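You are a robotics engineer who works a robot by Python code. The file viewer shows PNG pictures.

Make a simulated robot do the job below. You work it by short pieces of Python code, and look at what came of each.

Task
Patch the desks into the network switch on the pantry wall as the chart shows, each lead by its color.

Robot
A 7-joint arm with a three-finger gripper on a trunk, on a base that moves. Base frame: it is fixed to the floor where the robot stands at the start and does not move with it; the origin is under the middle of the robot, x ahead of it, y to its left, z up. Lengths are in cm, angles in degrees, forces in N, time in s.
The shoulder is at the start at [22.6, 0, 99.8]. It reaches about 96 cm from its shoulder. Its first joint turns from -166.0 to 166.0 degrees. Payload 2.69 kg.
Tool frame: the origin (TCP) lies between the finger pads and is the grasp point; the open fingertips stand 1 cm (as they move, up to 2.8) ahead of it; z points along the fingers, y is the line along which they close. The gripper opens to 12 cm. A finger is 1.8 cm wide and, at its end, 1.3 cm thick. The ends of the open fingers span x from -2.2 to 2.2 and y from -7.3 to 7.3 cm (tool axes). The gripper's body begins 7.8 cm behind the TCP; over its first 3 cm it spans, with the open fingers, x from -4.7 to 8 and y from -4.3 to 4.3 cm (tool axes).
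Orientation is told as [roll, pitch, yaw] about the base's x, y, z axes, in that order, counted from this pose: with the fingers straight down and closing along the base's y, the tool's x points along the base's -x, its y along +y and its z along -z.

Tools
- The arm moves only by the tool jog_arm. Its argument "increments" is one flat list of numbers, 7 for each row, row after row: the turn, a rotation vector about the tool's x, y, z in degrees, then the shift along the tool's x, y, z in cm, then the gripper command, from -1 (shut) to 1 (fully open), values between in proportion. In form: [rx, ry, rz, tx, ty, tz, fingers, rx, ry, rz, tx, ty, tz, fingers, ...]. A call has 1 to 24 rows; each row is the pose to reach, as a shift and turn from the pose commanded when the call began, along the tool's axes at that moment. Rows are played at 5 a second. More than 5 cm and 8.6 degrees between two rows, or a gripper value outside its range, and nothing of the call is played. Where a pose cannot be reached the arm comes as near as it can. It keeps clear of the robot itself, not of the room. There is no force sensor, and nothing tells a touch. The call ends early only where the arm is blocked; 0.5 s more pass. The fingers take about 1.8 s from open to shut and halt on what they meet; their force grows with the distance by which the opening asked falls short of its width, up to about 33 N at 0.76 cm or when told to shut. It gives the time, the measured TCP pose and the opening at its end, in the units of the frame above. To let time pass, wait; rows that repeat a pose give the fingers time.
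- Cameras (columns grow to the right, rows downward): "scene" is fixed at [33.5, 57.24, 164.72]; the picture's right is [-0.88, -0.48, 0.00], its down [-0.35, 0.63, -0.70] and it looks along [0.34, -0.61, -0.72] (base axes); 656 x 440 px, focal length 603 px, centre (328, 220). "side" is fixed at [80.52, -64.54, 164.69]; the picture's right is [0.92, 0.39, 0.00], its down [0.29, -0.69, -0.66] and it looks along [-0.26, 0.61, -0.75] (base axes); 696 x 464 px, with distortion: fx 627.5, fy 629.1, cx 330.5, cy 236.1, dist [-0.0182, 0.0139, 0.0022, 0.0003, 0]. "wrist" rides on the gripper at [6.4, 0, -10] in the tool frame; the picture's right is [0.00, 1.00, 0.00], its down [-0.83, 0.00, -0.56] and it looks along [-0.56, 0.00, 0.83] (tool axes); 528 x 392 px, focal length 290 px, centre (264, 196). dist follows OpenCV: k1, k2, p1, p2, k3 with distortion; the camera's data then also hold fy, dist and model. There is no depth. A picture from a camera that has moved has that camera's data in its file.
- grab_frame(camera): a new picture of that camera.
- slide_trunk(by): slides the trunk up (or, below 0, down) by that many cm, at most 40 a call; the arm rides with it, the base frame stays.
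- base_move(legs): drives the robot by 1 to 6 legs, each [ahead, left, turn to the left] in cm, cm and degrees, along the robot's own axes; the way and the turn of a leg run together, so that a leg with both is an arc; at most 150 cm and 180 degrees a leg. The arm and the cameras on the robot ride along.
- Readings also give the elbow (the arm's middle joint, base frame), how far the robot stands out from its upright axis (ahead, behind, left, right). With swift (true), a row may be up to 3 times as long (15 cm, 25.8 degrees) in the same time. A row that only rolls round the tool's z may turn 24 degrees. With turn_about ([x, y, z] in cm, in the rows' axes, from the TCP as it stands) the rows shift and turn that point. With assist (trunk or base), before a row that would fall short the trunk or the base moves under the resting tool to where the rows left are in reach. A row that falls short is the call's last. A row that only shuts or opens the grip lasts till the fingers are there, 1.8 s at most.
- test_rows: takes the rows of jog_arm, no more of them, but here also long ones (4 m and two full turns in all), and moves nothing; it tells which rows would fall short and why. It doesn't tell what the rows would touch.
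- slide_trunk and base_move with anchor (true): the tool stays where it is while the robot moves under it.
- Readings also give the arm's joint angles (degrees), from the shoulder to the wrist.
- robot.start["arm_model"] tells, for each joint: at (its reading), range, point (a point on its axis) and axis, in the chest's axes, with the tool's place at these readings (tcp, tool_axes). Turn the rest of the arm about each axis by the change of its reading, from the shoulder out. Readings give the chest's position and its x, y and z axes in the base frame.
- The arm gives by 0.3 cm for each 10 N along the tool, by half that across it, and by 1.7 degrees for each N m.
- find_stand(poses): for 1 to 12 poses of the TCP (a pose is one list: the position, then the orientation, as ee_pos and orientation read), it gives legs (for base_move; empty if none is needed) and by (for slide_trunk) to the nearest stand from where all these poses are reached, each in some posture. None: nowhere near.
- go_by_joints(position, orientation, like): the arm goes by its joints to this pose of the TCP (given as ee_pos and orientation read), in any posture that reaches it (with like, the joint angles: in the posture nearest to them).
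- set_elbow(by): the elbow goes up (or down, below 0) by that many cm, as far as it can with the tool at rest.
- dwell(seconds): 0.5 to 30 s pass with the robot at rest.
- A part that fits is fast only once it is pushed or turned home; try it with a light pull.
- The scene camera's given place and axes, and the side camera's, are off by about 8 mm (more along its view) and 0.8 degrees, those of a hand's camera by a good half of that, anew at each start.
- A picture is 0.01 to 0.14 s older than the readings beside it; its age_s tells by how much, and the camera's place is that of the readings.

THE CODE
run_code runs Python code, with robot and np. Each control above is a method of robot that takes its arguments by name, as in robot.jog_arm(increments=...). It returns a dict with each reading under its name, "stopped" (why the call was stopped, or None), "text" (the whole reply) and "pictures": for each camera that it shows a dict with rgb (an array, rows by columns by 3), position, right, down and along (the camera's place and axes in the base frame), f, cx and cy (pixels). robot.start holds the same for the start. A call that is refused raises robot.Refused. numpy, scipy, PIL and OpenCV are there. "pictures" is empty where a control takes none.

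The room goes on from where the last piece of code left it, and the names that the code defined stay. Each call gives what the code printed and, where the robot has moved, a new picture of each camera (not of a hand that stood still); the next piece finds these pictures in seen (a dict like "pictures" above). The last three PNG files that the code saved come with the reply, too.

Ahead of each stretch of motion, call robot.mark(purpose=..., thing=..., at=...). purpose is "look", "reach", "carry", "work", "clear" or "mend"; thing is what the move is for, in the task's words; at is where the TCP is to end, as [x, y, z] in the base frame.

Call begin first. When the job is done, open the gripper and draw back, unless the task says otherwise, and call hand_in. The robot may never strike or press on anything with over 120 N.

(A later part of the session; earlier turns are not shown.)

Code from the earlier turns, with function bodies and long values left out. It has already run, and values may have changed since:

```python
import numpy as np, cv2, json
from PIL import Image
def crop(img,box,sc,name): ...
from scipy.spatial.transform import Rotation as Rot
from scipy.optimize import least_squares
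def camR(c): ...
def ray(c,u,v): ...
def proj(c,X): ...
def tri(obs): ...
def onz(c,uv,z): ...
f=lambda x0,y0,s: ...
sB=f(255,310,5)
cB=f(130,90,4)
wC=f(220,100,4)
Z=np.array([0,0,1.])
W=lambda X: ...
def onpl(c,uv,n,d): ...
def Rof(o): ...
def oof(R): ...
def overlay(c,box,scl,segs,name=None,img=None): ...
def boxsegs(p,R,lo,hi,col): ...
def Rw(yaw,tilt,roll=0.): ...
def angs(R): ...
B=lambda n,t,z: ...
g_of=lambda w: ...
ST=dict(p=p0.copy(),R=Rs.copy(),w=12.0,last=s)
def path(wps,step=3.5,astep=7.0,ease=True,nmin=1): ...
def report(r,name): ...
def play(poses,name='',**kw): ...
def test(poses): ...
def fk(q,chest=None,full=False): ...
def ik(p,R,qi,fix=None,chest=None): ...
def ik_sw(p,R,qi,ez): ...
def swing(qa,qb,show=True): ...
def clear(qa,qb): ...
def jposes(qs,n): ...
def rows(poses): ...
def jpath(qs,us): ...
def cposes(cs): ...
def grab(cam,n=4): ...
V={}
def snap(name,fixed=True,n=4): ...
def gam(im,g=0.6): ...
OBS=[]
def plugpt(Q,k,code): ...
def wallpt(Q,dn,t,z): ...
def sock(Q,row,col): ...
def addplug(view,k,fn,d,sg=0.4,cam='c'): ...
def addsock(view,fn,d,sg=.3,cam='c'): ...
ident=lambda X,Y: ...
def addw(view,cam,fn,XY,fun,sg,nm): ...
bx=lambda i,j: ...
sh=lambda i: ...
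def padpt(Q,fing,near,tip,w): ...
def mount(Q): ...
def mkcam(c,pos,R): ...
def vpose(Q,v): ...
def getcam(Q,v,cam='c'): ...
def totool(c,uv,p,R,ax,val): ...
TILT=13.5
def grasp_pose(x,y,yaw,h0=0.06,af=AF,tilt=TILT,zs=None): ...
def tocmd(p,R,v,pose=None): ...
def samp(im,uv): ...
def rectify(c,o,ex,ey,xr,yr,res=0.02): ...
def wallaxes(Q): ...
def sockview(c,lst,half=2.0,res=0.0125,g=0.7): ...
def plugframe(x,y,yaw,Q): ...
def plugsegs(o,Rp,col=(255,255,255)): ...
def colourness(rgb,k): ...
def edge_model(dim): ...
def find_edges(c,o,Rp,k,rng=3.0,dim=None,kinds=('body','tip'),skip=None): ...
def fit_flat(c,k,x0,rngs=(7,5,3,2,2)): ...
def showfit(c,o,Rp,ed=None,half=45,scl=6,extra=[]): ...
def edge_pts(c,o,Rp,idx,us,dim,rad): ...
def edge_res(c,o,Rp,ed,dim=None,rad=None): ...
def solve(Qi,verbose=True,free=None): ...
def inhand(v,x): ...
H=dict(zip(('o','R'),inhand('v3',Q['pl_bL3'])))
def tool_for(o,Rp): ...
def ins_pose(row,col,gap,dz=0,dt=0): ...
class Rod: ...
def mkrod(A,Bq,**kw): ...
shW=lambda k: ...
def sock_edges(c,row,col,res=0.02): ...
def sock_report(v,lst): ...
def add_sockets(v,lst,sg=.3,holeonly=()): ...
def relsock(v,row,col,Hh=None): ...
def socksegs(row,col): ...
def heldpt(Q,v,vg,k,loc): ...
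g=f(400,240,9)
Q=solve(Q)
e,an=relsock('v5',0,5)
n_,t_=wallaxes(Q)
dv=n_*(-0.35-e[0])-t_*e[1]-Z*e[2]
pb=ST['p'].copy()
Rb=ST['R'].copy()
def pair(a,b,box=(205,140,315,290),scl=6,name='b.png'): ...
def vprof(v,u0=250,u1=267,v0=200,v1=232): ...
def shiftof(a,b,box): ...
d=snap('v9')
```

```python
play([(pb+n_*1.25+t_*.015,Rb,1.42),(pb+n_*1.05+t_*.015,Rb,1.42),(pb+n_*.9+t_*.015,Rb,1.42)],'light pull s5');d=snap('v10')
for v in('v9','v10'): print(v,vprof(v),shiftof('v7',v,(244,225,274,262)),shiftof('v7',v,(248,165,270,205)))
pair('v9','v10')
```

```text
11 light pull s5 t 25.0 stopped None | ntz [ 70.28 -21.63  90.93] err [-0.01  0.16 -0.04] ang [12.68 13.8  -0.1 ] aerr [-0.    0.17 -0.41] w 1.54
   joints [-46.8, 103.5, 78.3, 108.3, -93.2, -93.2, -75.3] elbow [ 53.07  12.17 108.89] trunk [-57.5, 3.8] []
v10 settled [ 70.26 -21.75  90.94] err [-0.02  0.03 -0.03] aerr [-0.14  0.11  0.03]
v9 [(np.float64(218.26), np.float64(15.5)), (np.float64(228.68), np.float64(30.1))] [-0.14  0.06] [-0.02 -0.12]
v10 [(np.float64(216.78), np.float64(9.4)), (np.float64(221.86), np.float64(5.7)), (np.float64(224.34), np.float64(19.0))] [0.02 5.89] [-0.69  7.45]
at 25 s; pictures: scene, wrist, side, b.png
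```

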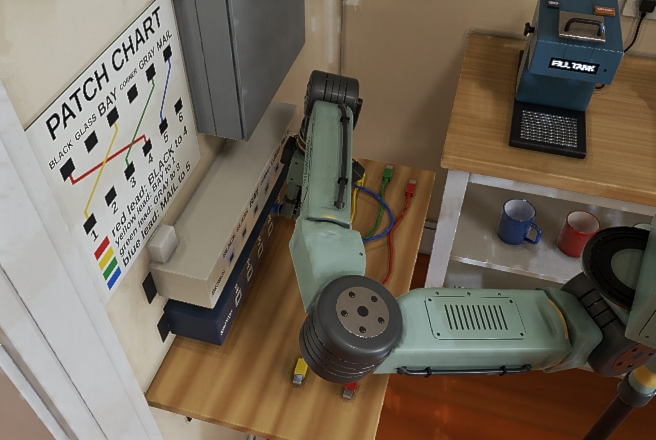

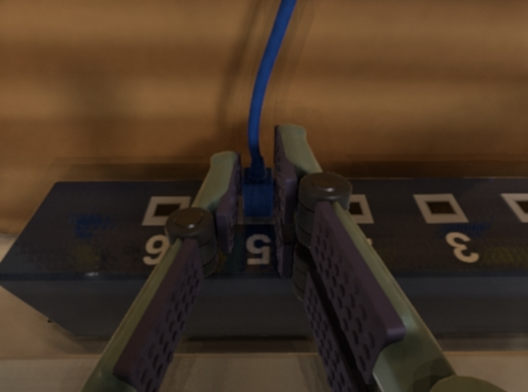

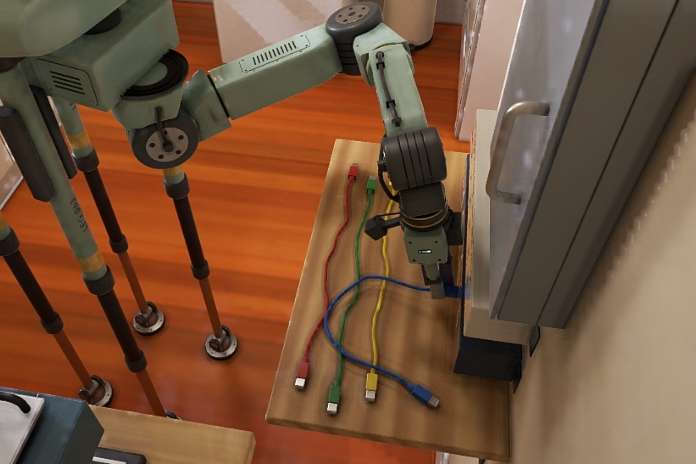

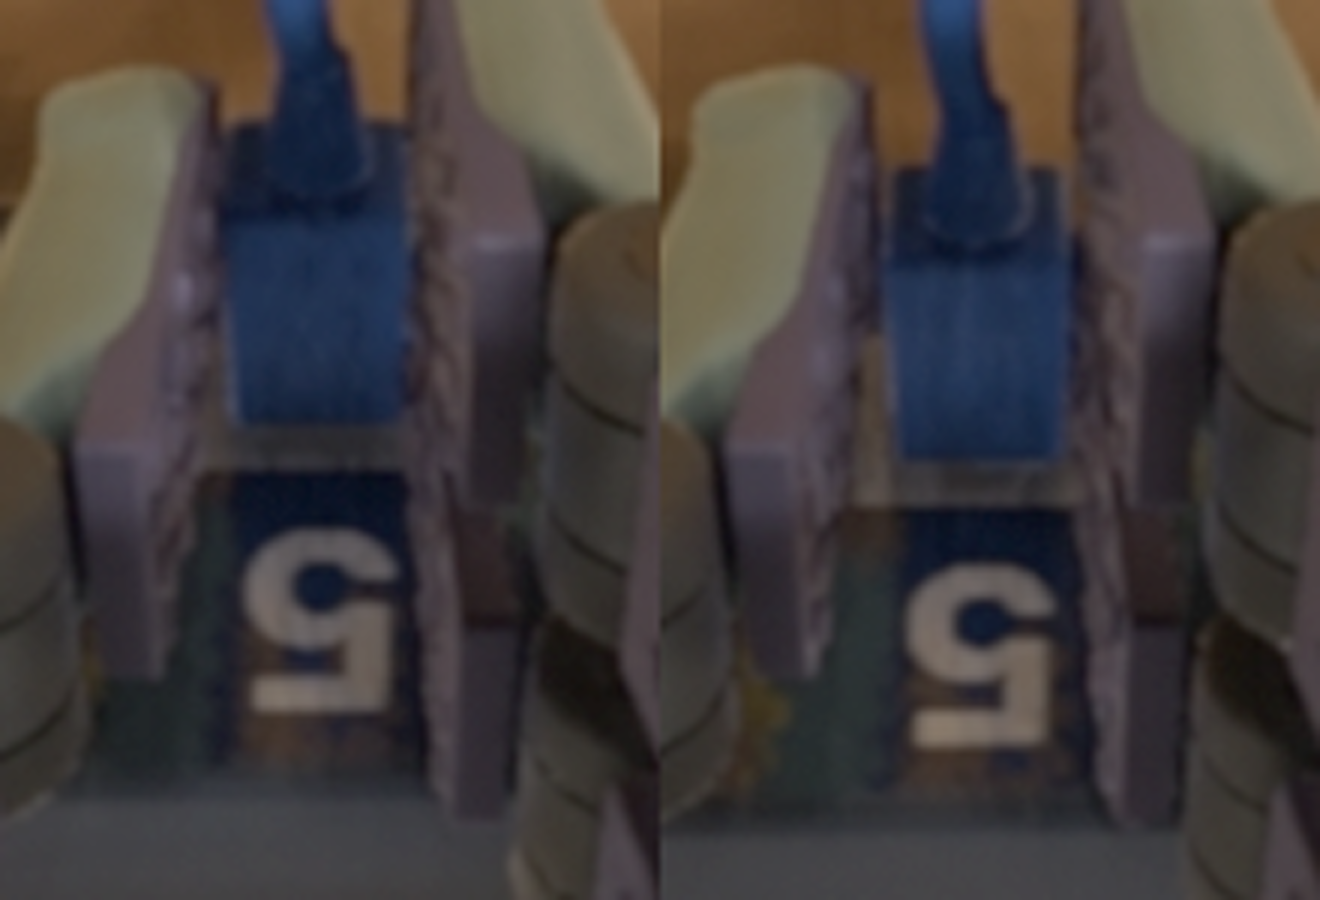

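```python
def flat_from_px(c,uv_body,uv_tip):
    a=onz(c,uv_body,Q['zs'][0]+1.2);b=onz(c,uv_tip,Q['zs'][0]+1.0);u=(b-a)[:2];u/=np.linalg.norm(u)
    return np.r_[a[:2]+u*1.25,np.degrees(np.arctan2(u[1],u[0]))]
cs=getcam(Q,'v10','side')
x,ed,m=fit_flat(cs,'b',flat_from_px(cs,(421.5,394),(434,402)),(2,2,2));print(x,W(np.r_[x[:2],0]),m)
Image.fromarray(showfit(cs,*plugframe(*x,Q),ed,half=30,scl=8)).save('a.png')
AF=2.3;OFF=np.array([0.05,0.03,0.02])
def hover_pose(x,up=4.0):
    p,R=grasp_pose(*x,h0=.1,af=AF);return p+Z*up,R
ph,Rh=hover_pose(x);print(W(ph),angs(Rh))
p1=ST['p'].copy();a1=angs(ST['R'])
robot.mark(purpose="clear",thing="blue lead",at=[float(v) for v in p1-n_*1.0+Z*2.6])
ps=[(p1,ST['R'],2.6)]
ps2=path([(p1-n_*1.0+Z*2.6,a1,2.9),(B(67.5,-29,94.5),(0,TILT,0),3.0),(ph,angs(Rh),3.0)],step=2.8)
for p,R,w in ps2: print(W(p),angs(R),round(w,1))
xb=x
```

```text
[ 77.64 -22.12 -16.33] [ 71.15 -38.15   0.  ] 0.1764795010828813
[ 68.57 -36.74  91.32] [-16.33  13.5   -0.  ]
[ 69.82 -21.79  92.4 ] [12.68 13.63  0.31] 2.3
[ 68.59 -22.88  94.04] [10.85 13.61  0.25] 3.0
[ 67.91 -25.5   94.35] [ 6.33 13.55  0.11] 3.0
[ 67.53 -28.2   94.49] [ 1.51 13.5   0.01] 3.0
[ 67.54 -30.9   94.27] [-3.74 13.5  -0.  ] 3.0
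[ 67.77 -33.45  93.34] [-9.01 13.5  -0.  ] 3.0
[ 68.25 -35.77  92.  ] [-14.1  13.5  -0. ] 3.0
[ 68.57 -36.74  91.32] [-16.33  13.5   -0.  ] 3.0
at 25 s; pictures: a.png
```

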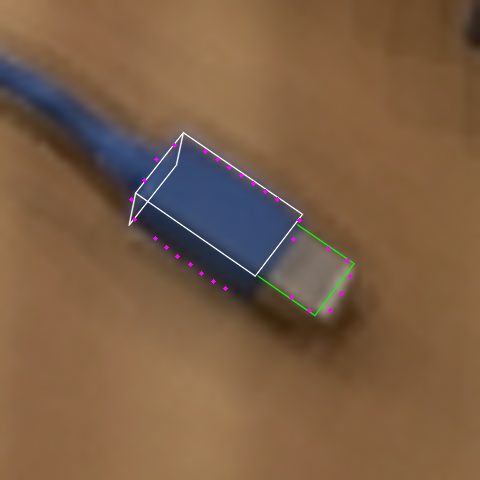

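```python
def release(thing,up=3.0,back=1.0,side=0.):
    p1=ST['p'].copy();R1=ST['R'].copy();pe=p1-n_*back+Z*up+t_*side
    robot.mark(purpose="clear",thing=thing,at=[float(v) for v in pe])
    return play([(p1,R1,2.5),(p1-n_*back*.45+Z*up*.45,R1,2.8),(pe,R1,3.0)],'release')
def reach(thing,x,via,name,step=3.2):
    ph,Rh=hover_pose(x);ps=path(via+[(ph,angs(Rh),3.0)],step=step,astep=7.5)
    robot.mark(purpose="reach",thing=thing,at=[float(v) for v in ph-Z*4]);print(len(ps),'rows')
    play(ps,name);d=snap(name);Q['d_'+name]=np.zeros(6);return d
release('blue lead')
d=reach('blue lead',xb,[(B(67.5,-29,94.3),(-1,TILT,0),3.0)],'h_bR')
c=getcam(Q,'h_bR');x,ed,m=fit_flat(c,'b',xb);print(x,x-xb,m,len(ed))
Image.fromarray(showfit(c,*plugframe(*x,Q),ed,half=50,scl=8)).save('a.png')
```

```text
12 release t 26.3 stopped None | ntz [ 69.08 -21.7   94.05] err [-0.2   0.09  0.08] ang [12.67 13.8   0.29] aerr [-0.    0.17 -0.02] w 2.94
   joints [-47.0, 106.2, 75.4, 108.2, -96.5, -95.3, -75.7] elbow [ 52.44  11.97 110.55] trunk [-57.5, 3.8] []
6 rows
13 h_bR t 28.0 stopped None | ntz [ 68.56 -36.64  91.5 ] err [-0.01  0.1   0.18] ang [-16.32  13.6   -0.1 ] aerr [ 0.   0.1 -0.1] w 2.94
   joints [-27.4, 102.6, 79.6, 97.2, -92.8, -90.7, -54.9] elbow [ 56.83   1.03 108.15] trunk [-57.5, 3.8] []
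h_bR settled [ 68.57 -36.71  91.49] err [0.   0.03 0.17] aerr [-0.04 -0.05  0.15]
[ 77.75 -22.02 -12.2 ] [0.11 0.09 4.12] 0.3306835248698541 83
at 28 s; pictures: scene, wrist, side, a.png
```

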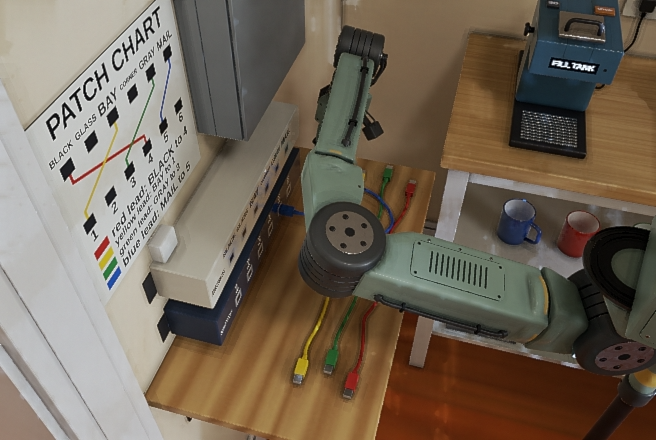

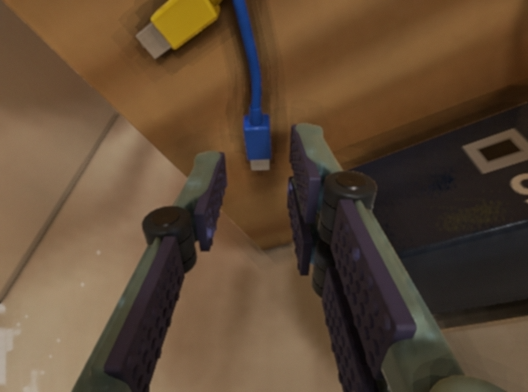

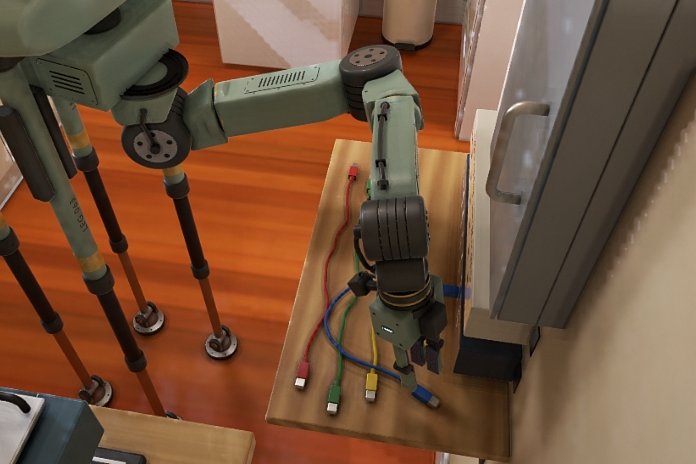

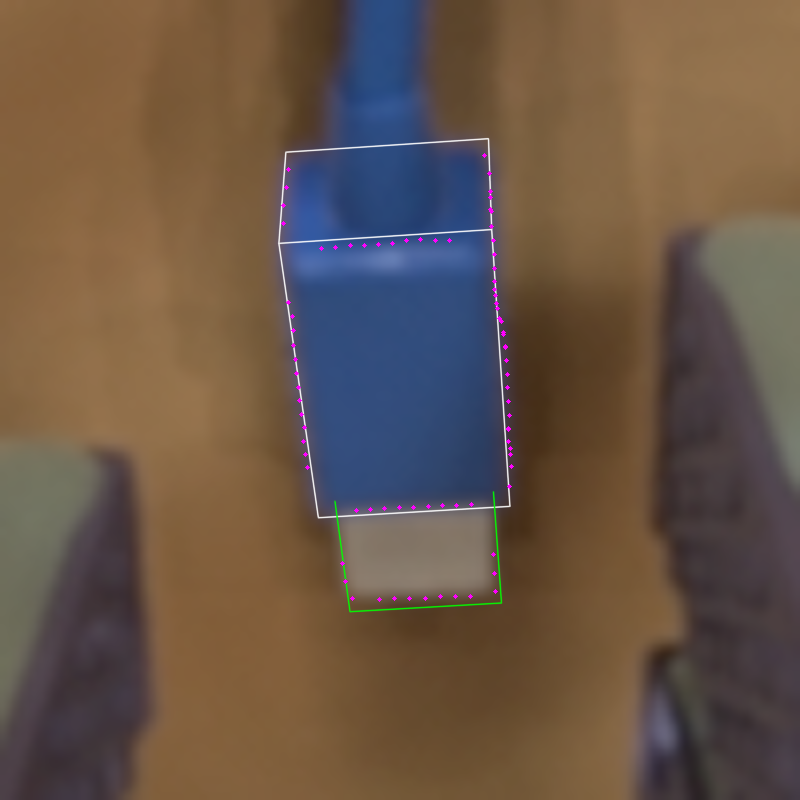

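```python
_em=edge_model
def edge_model(dim):
    L,w,h,l,wt,ht=dim;E=_em(dim);X,Y,Zz=np.eye(3)
    for sb in(-1,1): E.append((np.array([-L,sb*w*.30,-h/2]),np.array([-L,sb*w*.46,-h/2]),-Zz,-X,'body'))
    return E
def fit6(c,k,o0,R0_,sig=(.3,.3,.1,4,5,3),rngs=(2.5,2,2),rest=False,cams2=None):
    x=np.zeros(6);sig=np.array(sig,float)
    def pose(x):
        Rp=R0_@Rot.from_euler('ZYX',x[3:],degrees=True).as_matrix();piv=np.array([-1.5,0,0])
        return o0+R0_@(piv+x[:3])-Rp@piv,Rp
    for rng in rngs:
        ed=find_edges(c,*pose(x),k,rng,kinds=('body',) if rng>3 else('body','tip'))
        cre=[i for i,E in enumerate(edge_model(Q['dim'])) if E[4]=='body' and E[0][0]<-1 and E[1][0]<-1 and E[0][2]>0]
        wg=np.array([.35 if e[0] in cre else 1. for e in ed])
        def rs(x):
            o,Rp=pose(x);r=[edge_res(c,o,Rp,ed)*wg/.9,x/sig]
            if rest:
                L,w,h=Q['dim'][:3];cs_=np.array([[a,b,-h/2] for a in(-L,0) for b in(-w/2,w/2)]);r.append([((o+cs_@Rp.T)[:,2].min()-Q['zs'][0])/.08])
            return np.concatenate(r)
        s_=least_squares(rs,x,loss='soft_l1',f_scale=.8);x=s_.x
    return pose(x),x,np.sqrt(np.diag(np.linalg.inv(s_.jac.T@s_.jac))),ed
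ims=[]
for v,k,x0 in(('h_bR','b',x),('v2','b',Q['pl_bL']),('v3','b',Q['pl_bL3'])):
    c=getcam(Q,v);(o,Rp),xx,sdv,ed=fit6(c,k,*plugframe(*x0,Q),sig=(.3,.3,.3,4,6,3),rest=True);print(v,xx,'+-',sdv)
    ims.append(showfit(c,o,Rp,ed,half=42,scl=6))
    if v=='h_bR': ob,Rb_=o,Rp
Image.fromarray(np.hstack(ims)).save('a.png')
```

```text
h_bR [-0.06  0.01  0.11 -0.27  3.68 -0.78] +- [0.06 0.01 0.08 0.54 1.05 1.04]
v2 [-0.03 -0.    0.04 -0.18 -0.25 -0.96] +- [0.05 0.02 0.07 0.56 0.95 2.04]
v3 [ 0.01  0.01 -0.03 -0.15 -0.36  0.93] +- [0.07 0.02 0.07 0.56 0.75 1.66]
at 28 s; pictures: a.png
```

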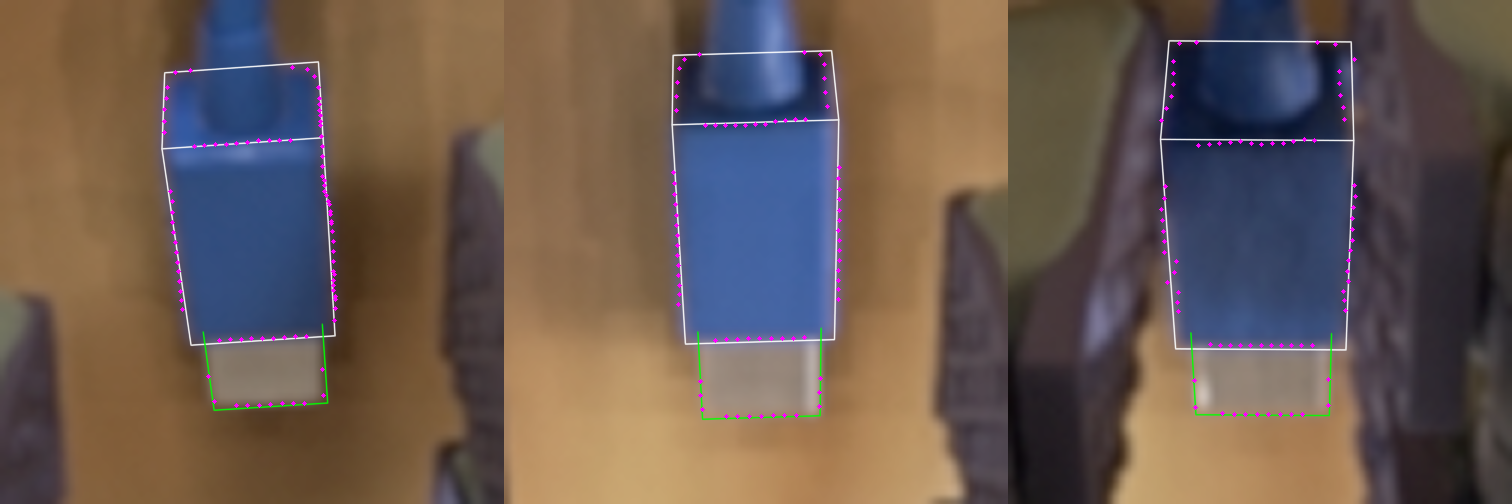

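```python
n_,t_=wallaxes(Q);WW=lambda X:np.array([X@n_-Q['wall'][1],X@t_,X[2]])
sc2=getcam(Q,'v0','scene');sd2=getcam(Q,'v0','side');w2=getcam(Q,'v0')
print('panel back corner',WW(onpl(sc2,cB(80,705),t_,Q['box'][0])),WW(onpl(w2,wC(497,1075),t_,Q['box'][1])),WW(onpl(sd2,sB(1272,735),Z,Q['zs'][0])))
for dw in(7.0,7.5):
    wl=Q['wall'][1]+dw;gC=f(440,0,3)
    a=onpl(sc2,cB(277,170),n_,wl);b=onpl(sd2,gC(377,985),n_,wl)
    print(dw,WW(a),WW(onpl(sc2,cB(468,203),t_,a@t_)),WW(b),WW(onpl(sd2,gC(150,955),t_,b@t_)))
print('front left corner, two cameras',[ (WW(x_),e_) for x_,e_ in [tri([(sc2,cB(468,203)),(sd2,gC(150,450))])]])
print('front right corner, two cameras',[ (WW(x_),e_) for x_,e_ in [tri([(sc2,(305,40)),(sd2,gC(150,955))])]])
```

```text
panel back corner [  8.17   4.85 102.08] [ 10.71 -34.9  100.73] [  8.11 -45.04  84.06]
7.0 [  7.   -12.12 112.01] [ -0.15 -12.12 112.13] [  7.   -45.08 114.65] [ -0.12 -45.08 114.56]
7.5 [  7.5  -12.97 111.27] [  0.25 -12.97 111.38] [  7.5  -43.98 113.11] [  0.17 -43.98 113.01]
front left corner, two cameras [(array([  0.82, -14.55, 109.95]), [0.18, 0.18])]
front right corner, two cameras [(array([  0.74, -42.27, 110.67]), [0.15, 0.15])]
at 28 s; pictures: none, as the robot has not moved
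```

```python
def grip(thing,k,v,o,Rp,name,tilt=None,h0=.1):
    yaw,pitch,roll=Rot.from_matrix(Rp).as_euler('ZYX',degrees=True)
    tilt=TILT-max(0,pitch)*.6 if tilt is None else tilt
    p,R=grasp_pose(o[0],o[1],yaw,h0=h0,af=AF,tilt=tilt);pc,Rc_=tocmd(p,R,v)
    ps=path([(pc+Z*1.3,angs(Rc_),2.7),(pc,angs(Rc_),2.4)],step=1.6)+[(pc,Rc_,0.0)]
    robot.mark(purpose="reach",thing=thing,at=[float(z) for z in pc])
    play(ps,name);snap(name);Q['d_'+name]=np.zeros(6);c=getcam(Q,name);pv,Rv=vpose(Q,name)
    # start from where the plug should sit between the pads
    ot=Rv.T@(o-pv);ot[1]=0.02;R1=Rv@Rw(yaw,tilt).T@Rp
    (o2,R2),xx,sdv,ed=fit6(c,k,pv+Rv@ot,R1,sig=(.25,.1,.15,1.5,3,1.0),rngs=(5,3,2,2),rest=True)
    H.update(o=Rv.T@(o2-pv),R=Rv.T@R2,k=k,v=name);handinfo(xx,sdv)
    Image.fromarray(showfit(c,o2,R2,ed,half=50,scl=8)).save('a.png')
def handinfo(xx,sdv):
    Rt=H['R'].T;print('fit',xx,'+-',sdv);print('in hand',H['o'],'tool angles in plug frame',angs(Rt),'shoulder from tip centre',Rt@(H['o']-[0,0,2.72]))
grip('blue lead','b','h_bR',ob,Rb_,'g_bR')
```

```text
14 g_bR t 29.8 stopped None | ntz [ 68.6  -36.56  87.11] err [-0.04  0.33  0.01] ang [-12.24  11.5   -0.2 ] aerr [ 0.19  0.16 -0.05] w 1.52
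   joints [-26.5, 99.7, 83.3, 97.2, -90.8, -89.3, -59.2] elbow [ 57.12   0.41 106.35] trunk [-57.5, 3.8] []
g_bR settled [ 68.61 -36.96  87.23] err [-0.03 -0.06  0.13] aerr [-0.02  0.19 -0.01]
fit [ 0.07 -0.02 -0.03  0.1   1.68  0.08] +- [0.07 0.01 0.07 0.49 0.72 0.86]
in hand [-2.3   0.    3.16] tool angles in plug frame [-0.07 16.65  0.71] shoulder from tip centre [ 2.33 -0.    0.24]
at 30 s; pictures: scene, wrist, side, a.png
```

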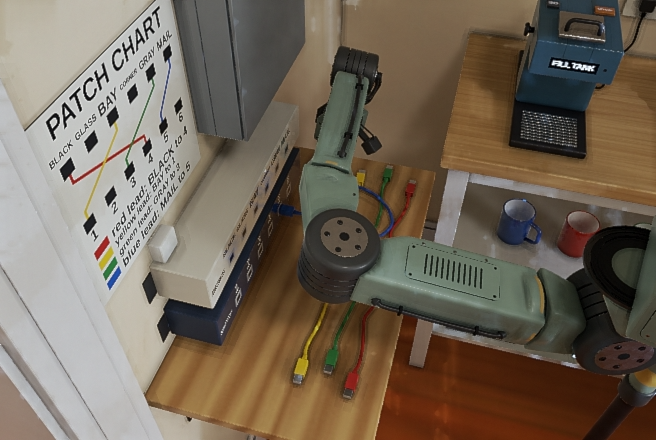

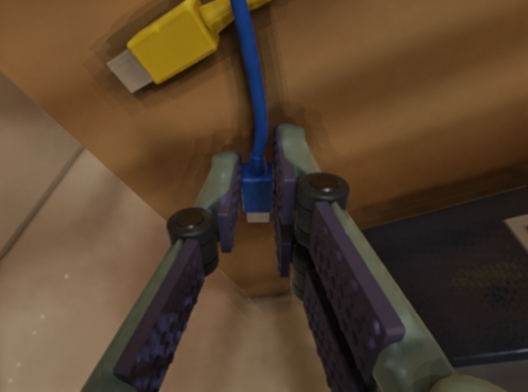

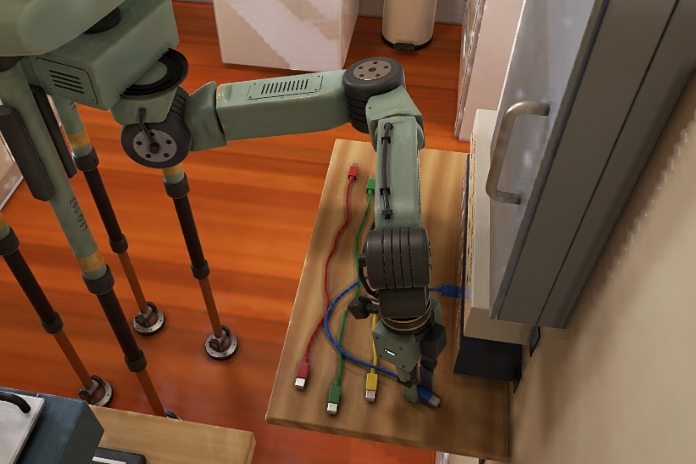

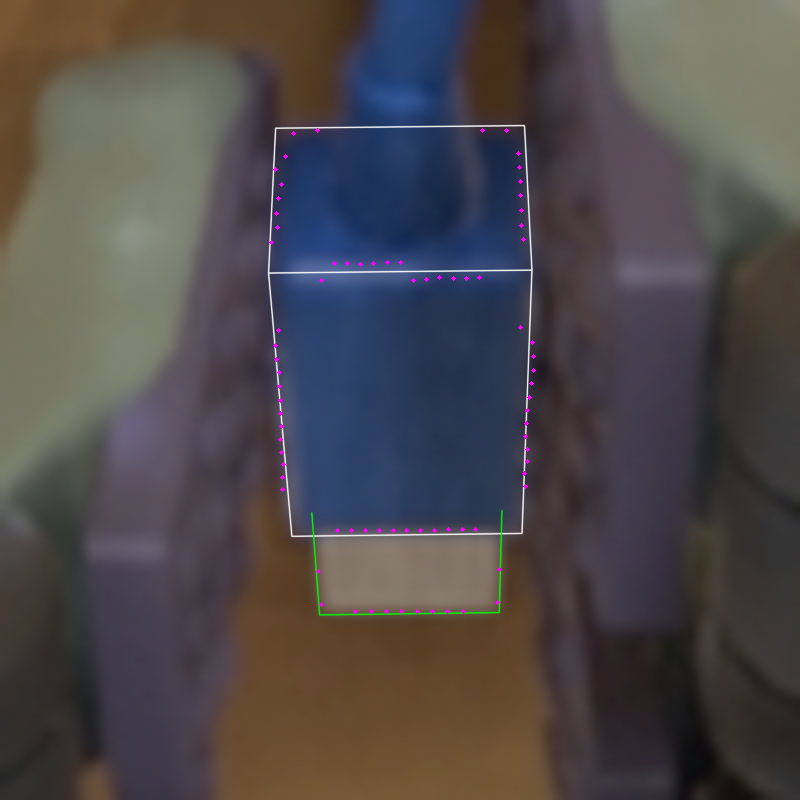

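```python
def local_pose(v,lst,holeonly=()):
    """refine this view's pose from the sockets in sight"""
    global Q
    add_sockets(v,lst,.25,holeonly);obs=[o for o in OBS if o[0]==v and o[1]=='c']
    def rs(x):
        Qq=dict(Q);Qq['d_'+v]=x;c=getcam(Qq,v)
        return np.concatenate([(proj(c,o[2](Qq))[0]-o[3])/o[4] for o in obs]+[x/[.1,.1,.1,.15,.15,.15]])
    o=least_squares(rs,np.zeros(6));Q['d_'+v]=o.x;print('sockets',[ob[5] for ob in obs],'pose corr',o.x,'res',o.fun[:-6])
def refit_hand(v):
    c=getcam(Q,v);pv,Rv=vpose(Q,v)
    (o2,R2),xx,sdv,ed=fit6(c,H['k'],pv+Rv@H['o'],Rv@H['R'],sig=(.04,.04,.04,1.,1.5,.7),rngs=(2.5,2))
    return dict(o=Rv.T@(o2-pv),R=Rv.T@R2),xx,ed
def carry(thing,row,col,via,name,gap=2.9,step=2.6):
    pe,Re=ins_pose(row,col,gap);ps=path(via+[(pe,angs(Re),0)],step=step,astep=7)
    robot.mark(purpose="carry",thing=thing,at=[float(v) for v in ins_pose(row,col,0)[0]]);print(len(ps),'rows')
    play(ps,name);snap(name);Q['d_'+name]=np.zeros(6)
def aim(v,row,col,others):
    local_pose(v,[(row,col)]+others,holeonly=[(row,col)])
    H2,xx,ed=refit_hand(v);print('change in hand',xx)
    print('tip rel socket (grasp fit)',*relsock(v,row,col));print('tip rel socket (refit)    ',*relsock(v,row,col,H2))
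    c=getcam(Q,v);p,R=vpose(Q,v)
    Image.fromarray(showfit(c,p+R@H2['o'],R@H2['R'],ed,half=64,scl=7,extra=socksegs(row,col))).save('a.png')
    cs=getcam(Q,v,'side');u,vv=proj(cs,p+R@H2['o'])[0].astype(int)
    overlay(cs,(u-40,vv-30,u+40,vv+30),10,plugsegs(p+R@H2['o'],R@H2['R'])+socksegs(row,col),'b.png',gam(cs['rgb']))
    return H2
H['R']=(Rw(0,angs(H['R'].T)[1],0.3)).T
a0=angs(ST['R'])
carry('blue lead',1,6,[(ST['p']+Z*3-n_*1.0,a0+[2,0,0],0),(B(66.2,-31,97),(3,14.5,0),0)],'p_b6')
Hn=aim('p_b6',1,6,[(1,4),(1,3)])
```

```text
9 rows
15 p_b6 t 32.0 stopped None | ntz [ 67.92 -26.88 100.51] err [ 0.01 -0.02  0.06] ang [13.06 16.5   0.19] aerr [ 0.13 -0.15 -0.11] w 1.52
   joints [-39.0, 111.9, 71.9, 102.1, -99.2, -99.3, -79.3] elbow [ 52.81   6.9  113.97] trunk [-57.5, 3.8] []
p_b6 settled [ 68.01 -26.96 100.41] err [ 0.1  -0.11 -0.04] aerr [ 0.01 -0.22  0.23]
sockets ['s16', 's14', 's13'] pose corr [ 0.04 -0.07  0.15 -0.15 -0.07  0.06] res [-0.49  0.85  0.82 -0.69 -0.43  0.03]
change in hand [ 0.04  0.02 -0.02  0.19 -0.78  0.15]
tip rel socket (grasp fit) [-1.62 -0.17  0.09] [0.07 0.18 0.07]
tip rel socket (refit)     [-1.59 -0.14  0.11] [ 0.26 -0.6   0.22]
at 32 s; pictures: scene, wrist, side, a.png, b.png
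```

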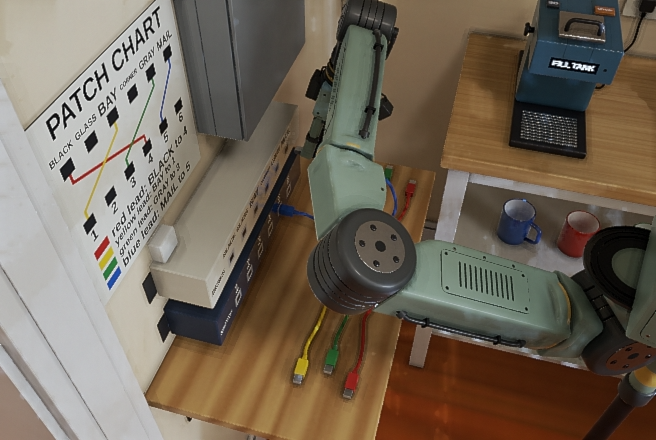

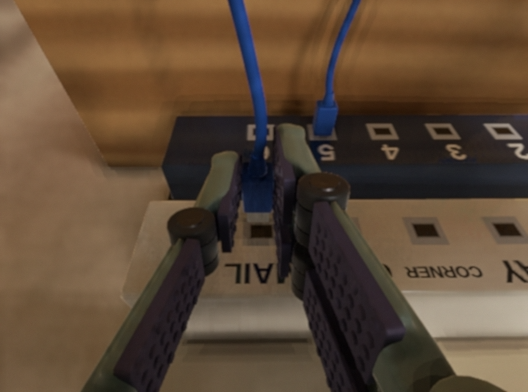

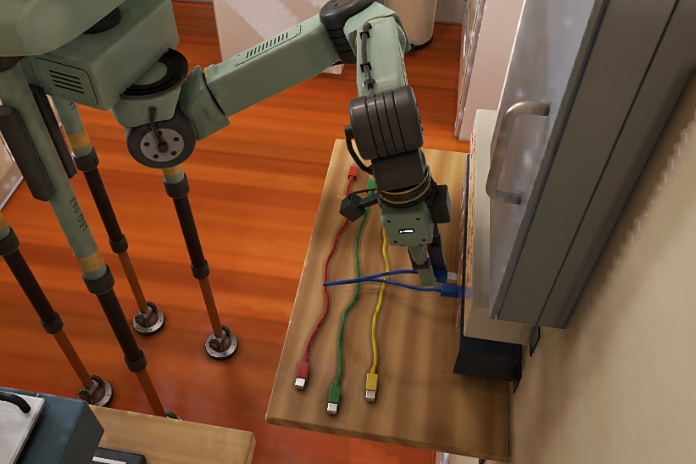

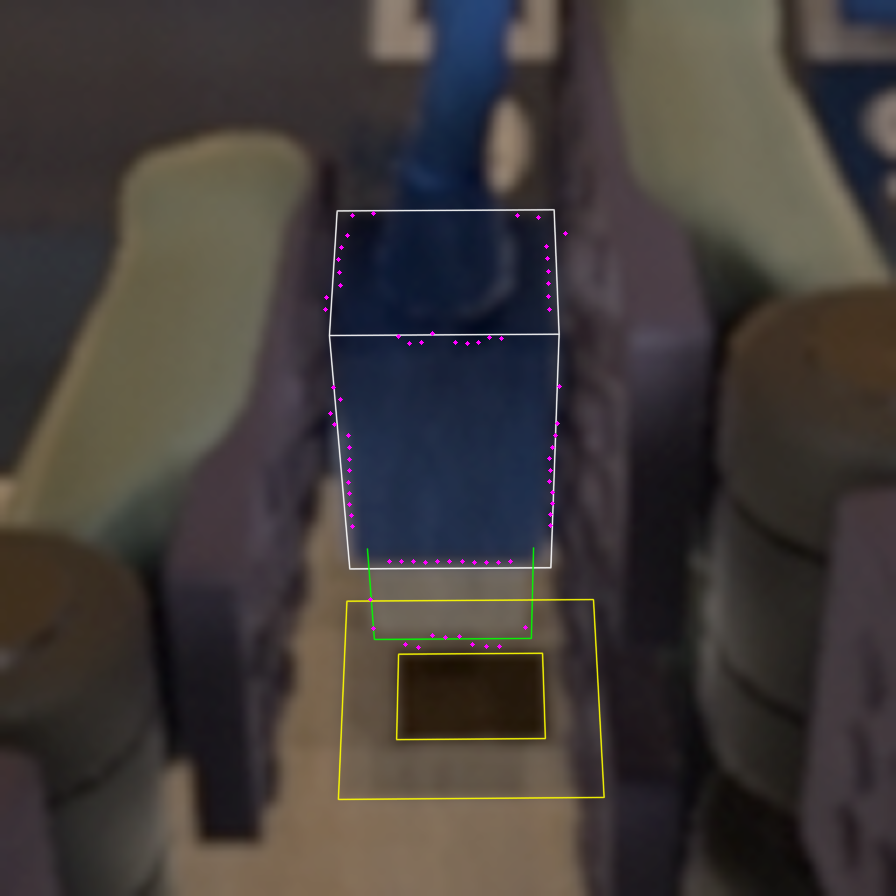

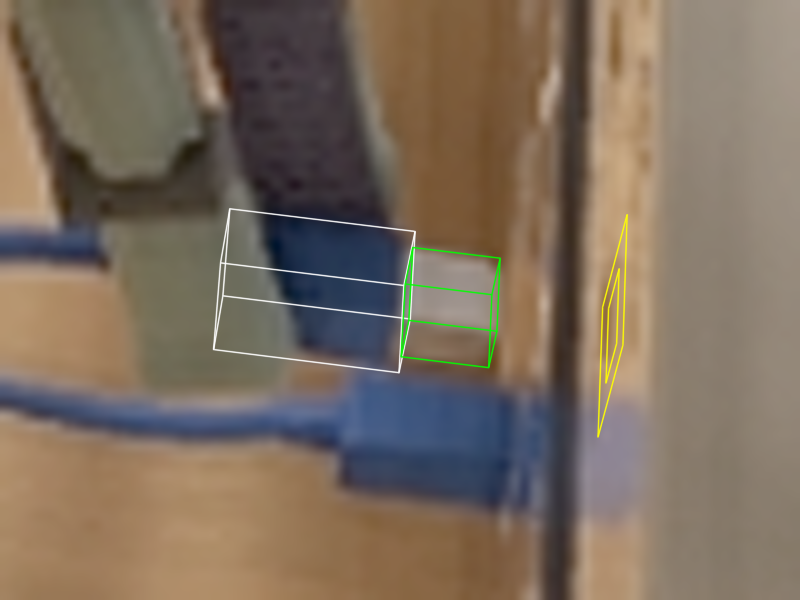

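```python
local_pose('p_b6',[(0,4),(0,3),(0,2)])
e=(relsock('p_b6',1,6)[0]+relsock('p_b6',1,6,Hn)[0])/2;print(e)
pb=ST['p']-n_*e[0]-t_*e[1]-Z*(e[2]+.02);Rb=ST['R'].copy()   # aim at which the nose meets the face
robot.mark(purpose="work",thing="blue lead",at=[float(v) for v in pb+n_*1.17])
play([(pb+n_*x,Rb,0) for x in(-.9,-.3,.1,.45)],'start b6');snap('s_b6',False);Q['d_s_b6']=np.zeros(6)
pair('p_b6','s_b6')
```

```text
sockets ['s16', 's14', 's13', 's04', 's03', 's02'] pose corr [ 0.03 -0.06  0.15 -0.16 -0.15  0.03] res [-0.61  0.66  0.84 -0.72 -0.15  0.08  0.09  0.31  0.09  0.17 -0.41 -0.25]
[-1.61 -0.15  0.1 ]
16 start b6 t 33.1 stopped None | ntz [ 69.76 -26.7  100.32] err [-0.21 -0.03 -0.01] ang [12.96 16.5   0.19] aerr [ 0.03 -0.15 -0.11] w 1.52
   joints [-38.5, 111.2, 72.7, 99.4, -97.9, -99.2, -76.6] elbow [ 53.36   6.88 113.63] trunk [-57.5, 3.8] []
s_b6 settled [ 69.73 -26.71 100.4 ] err [-0.23 -0.03  0.07] aerr [-0.07 -0.33  0.08]
at 33 s; pictures: scene, wrist, side, b.png
```

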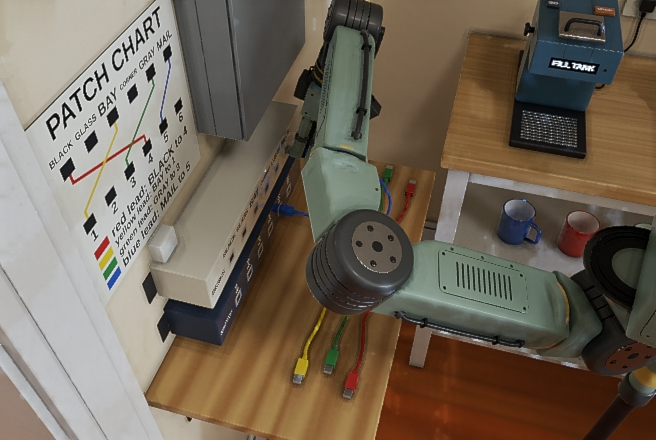

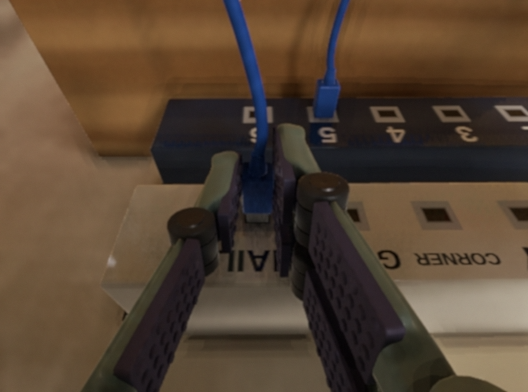

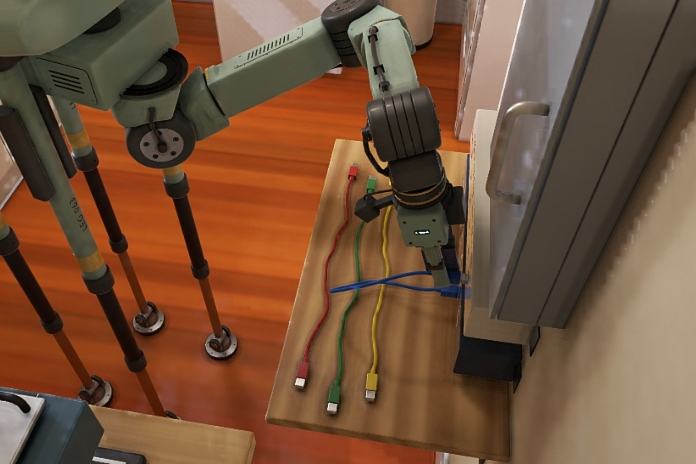

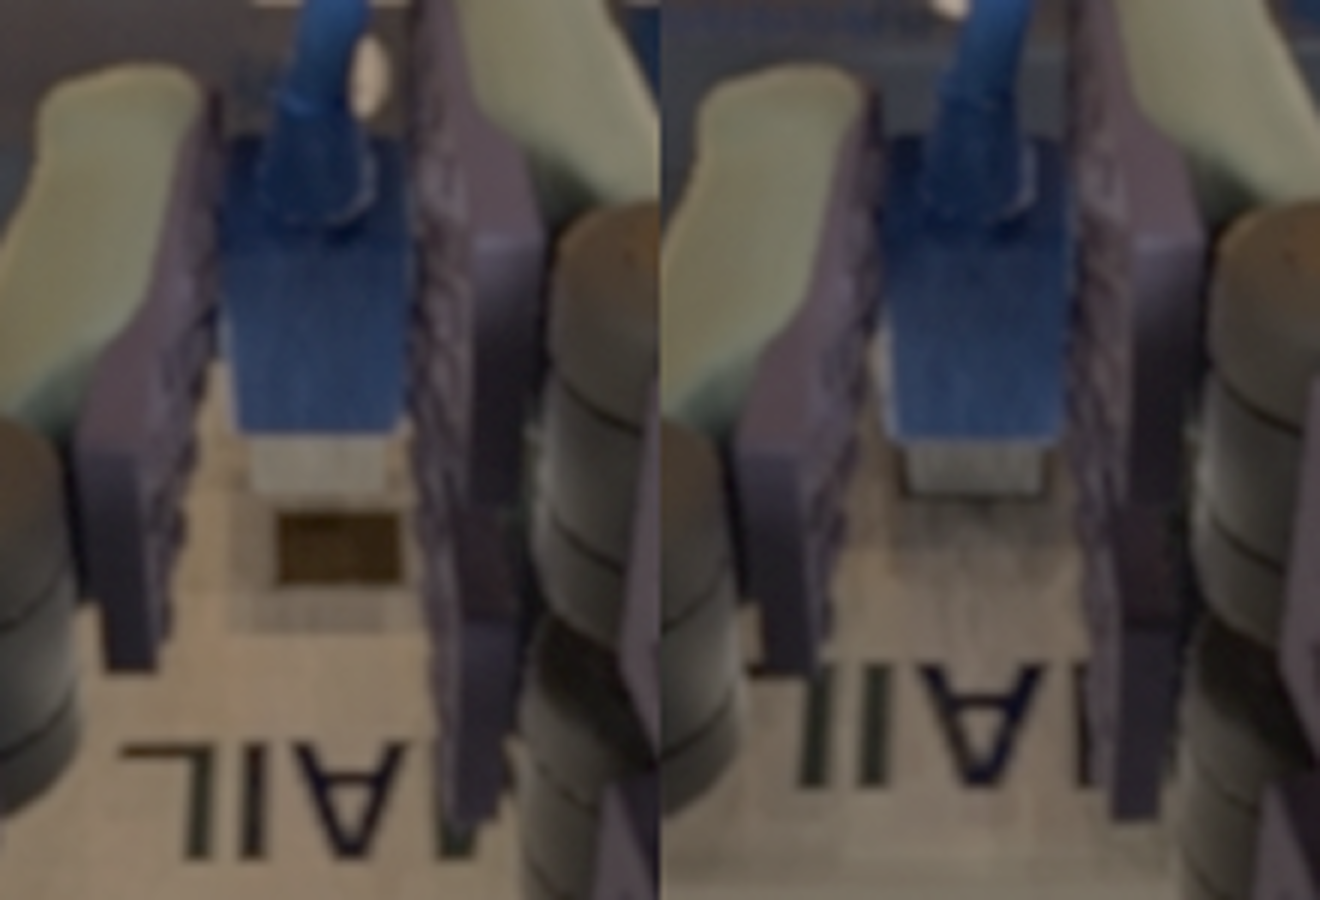

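```python
v='s_b6';local_pose(v,[(1,4),(0,4),(0,3),(0,2)])
print('moved',WW(vpose(Q,v)[0])-WW(vpose(Q,'p_b6')[0]),'commanded',WW(V[v]['cp'])-WW(V['p_b6']['cp']),angs(vpose(Q,v)[1])-angs(vpose(Q,'p_b6')[1]))
print(relsock(v,1,6,Hn))
for box in[(246,165,272,190),(246,203,272,218)]: print(shiftof('p_b6',v,box))
print(vprof('p_b6',v0=200,v1=240),vprof(v,v0=200,v1=240))
c=getcam(Q,v);p,R=vpose(Q,v)
Image.fromarray(showfit(c,p+R@Hn['o'],R@Hn['R'],None,half=45,scl=11,extra=socksegs(1,6))).save('a.png')
crop(gam(V[v]['c']['rgb'],.8),(232,200,286,240),18,'b.png')
V[v]['side']=grab('side',4)[0];crop(gam(V[v]['side']['rgb']),(415,250,495,310),12,'c.png')
```

```text
sockets ['s14', 's04', 's03', 's02'] pose corr [ 0.09 -0.   -0.01 -0.07 -0.16 -0.07] res [ 0.37 -0.33 -0.66  0.57  0.29 -0.25 -0.18  0.25]
moved [ 1.8   0.28 -0.16] commanded [ 2.06  0.15 -0.12] [-0.19 -0.08 -0.06]
(array([ 0.21,  0.13, -0.06]), array([ 0.05, -0.59,  0.13]))
[ 0.09 -0.13]
[-0.26 -0.3 ]
[(np.float64(212.58), np.float64(38.5)), (np.float64(222.2), np.float64(18.6)), (np.float64(225.08), np.float64(30.0)), (np.float64(237.92), np.float64(30.7))] [(np.float64(213.12), np.float64(16.2)), (np.float64(222.0), np.float64(21.6)), (np.float64(224.12), np.float64(9.8)), (np.float64(227.84), np.float64(5.9)), (np.float64(231.62), np.float64(7.5)), (np.float64(238.08), np.float64(5.6))]
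at 33 s; pictures: a.png, b.png, c.png
```

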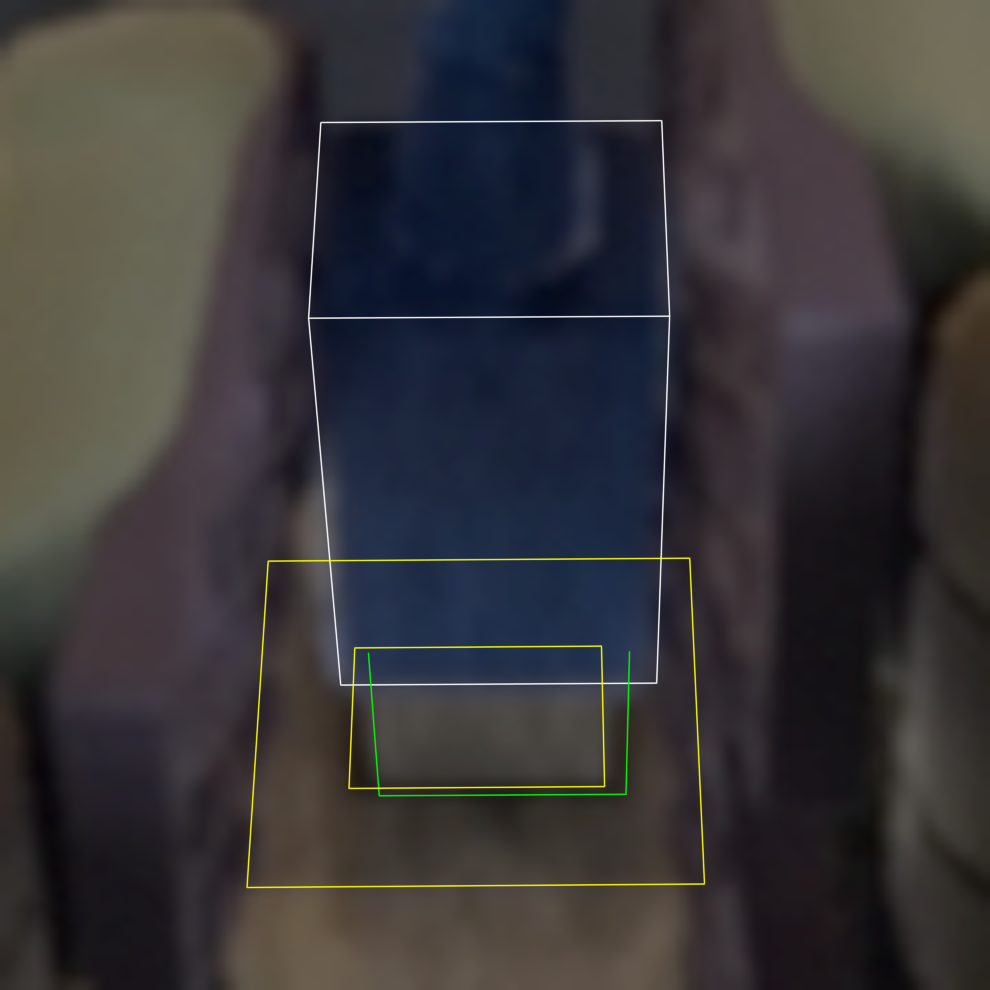

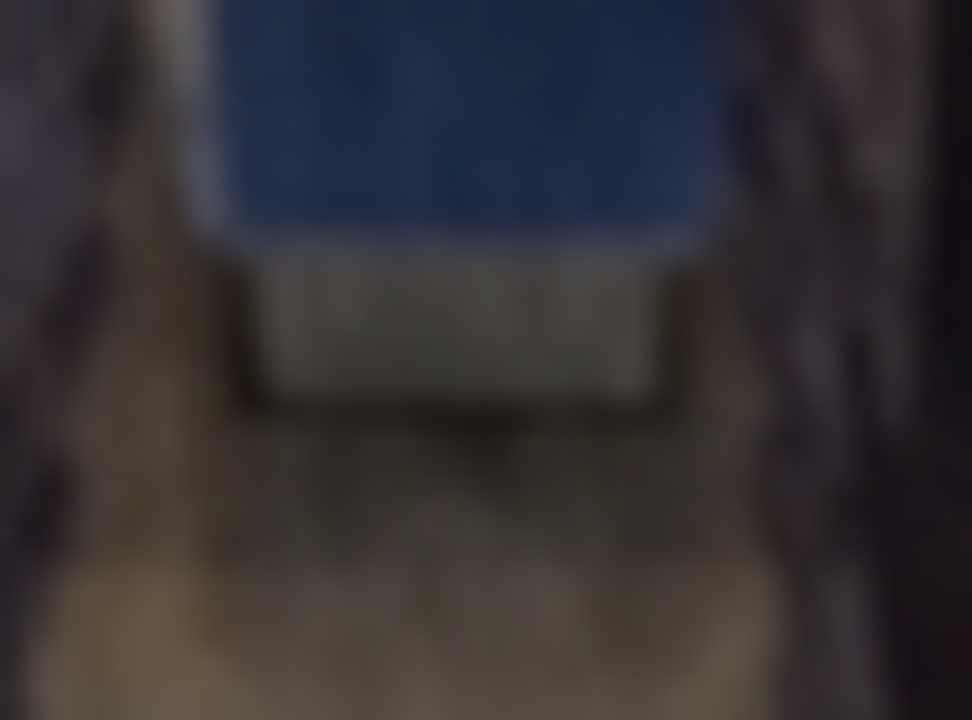

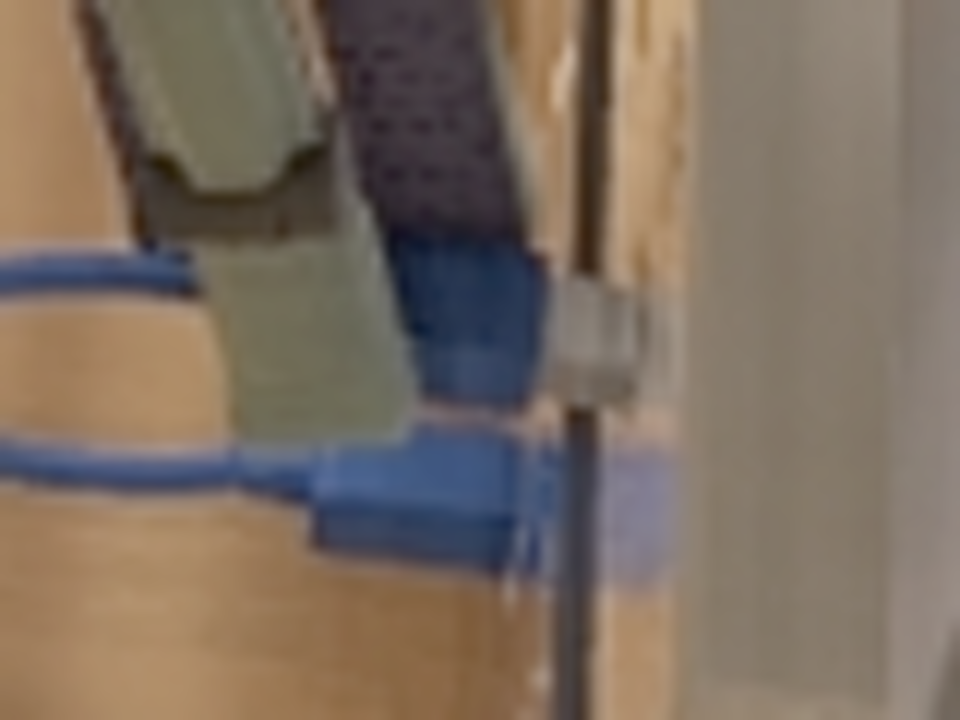

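```python
pb=pb+Z*.03-t_*.03
play([(pb+n_*x,Rb,0) for x in(.65,.85)],'more b6');v='m_b6';snap(v,False);Q['d_'+v]=np.zeros(6)
local_pose(v,[(1,4),(0,4),(0,3),(0,2)]);print(relsock(v,1,6,Hn),vprof(v,v0=200,v1=240))
pair('s_b6',v)
```

```text
17 more b6 t 34.0 stopped None | ntz [ 70.12 -26.69 100.32] err [-0.24  0.01 -0.04] ang [13.08 16.2   0.29] aerr [ 0.15 -0.45 -0.01] w 1.52
   joints [-38.1, 111.2, 73.0, 98.4, -97.7, -99.3, -76.1] elbow [ 53.44   6.65 113.85] trunk [-57.5, 3.8] []
m_b6 settled [ 70.18 -26.81 100.48] err [-0.19 -0.1   0.13] aerr [ 0.08 -0.37  0.28]
sockets ['s14', 's04', 's03', 's02'] pose corr [-0.01 -0.02 -0.07  0.   -0.22  0.01] res [ 0.55 -0.98 -0.85  0.73 -1.09 -0.    1.13  0.51]
(array([ 0.55,  0.05, -0.03]), array([ 0.28, -0.63,  0.38])) [(np.float64(213.06), np.float64(16.2)), (np.float64(215.48), np.float64(7.6)), (np.float64(217.94), np.float64(22.0)), (np.float64(220.2), np.float64(9.5)), (np.float64(227.5), np.float64(7.2)), (np.float64(238.1), np.float64(6.1))]
at 34 s; pictures: scene, wrist, side, b.png
```

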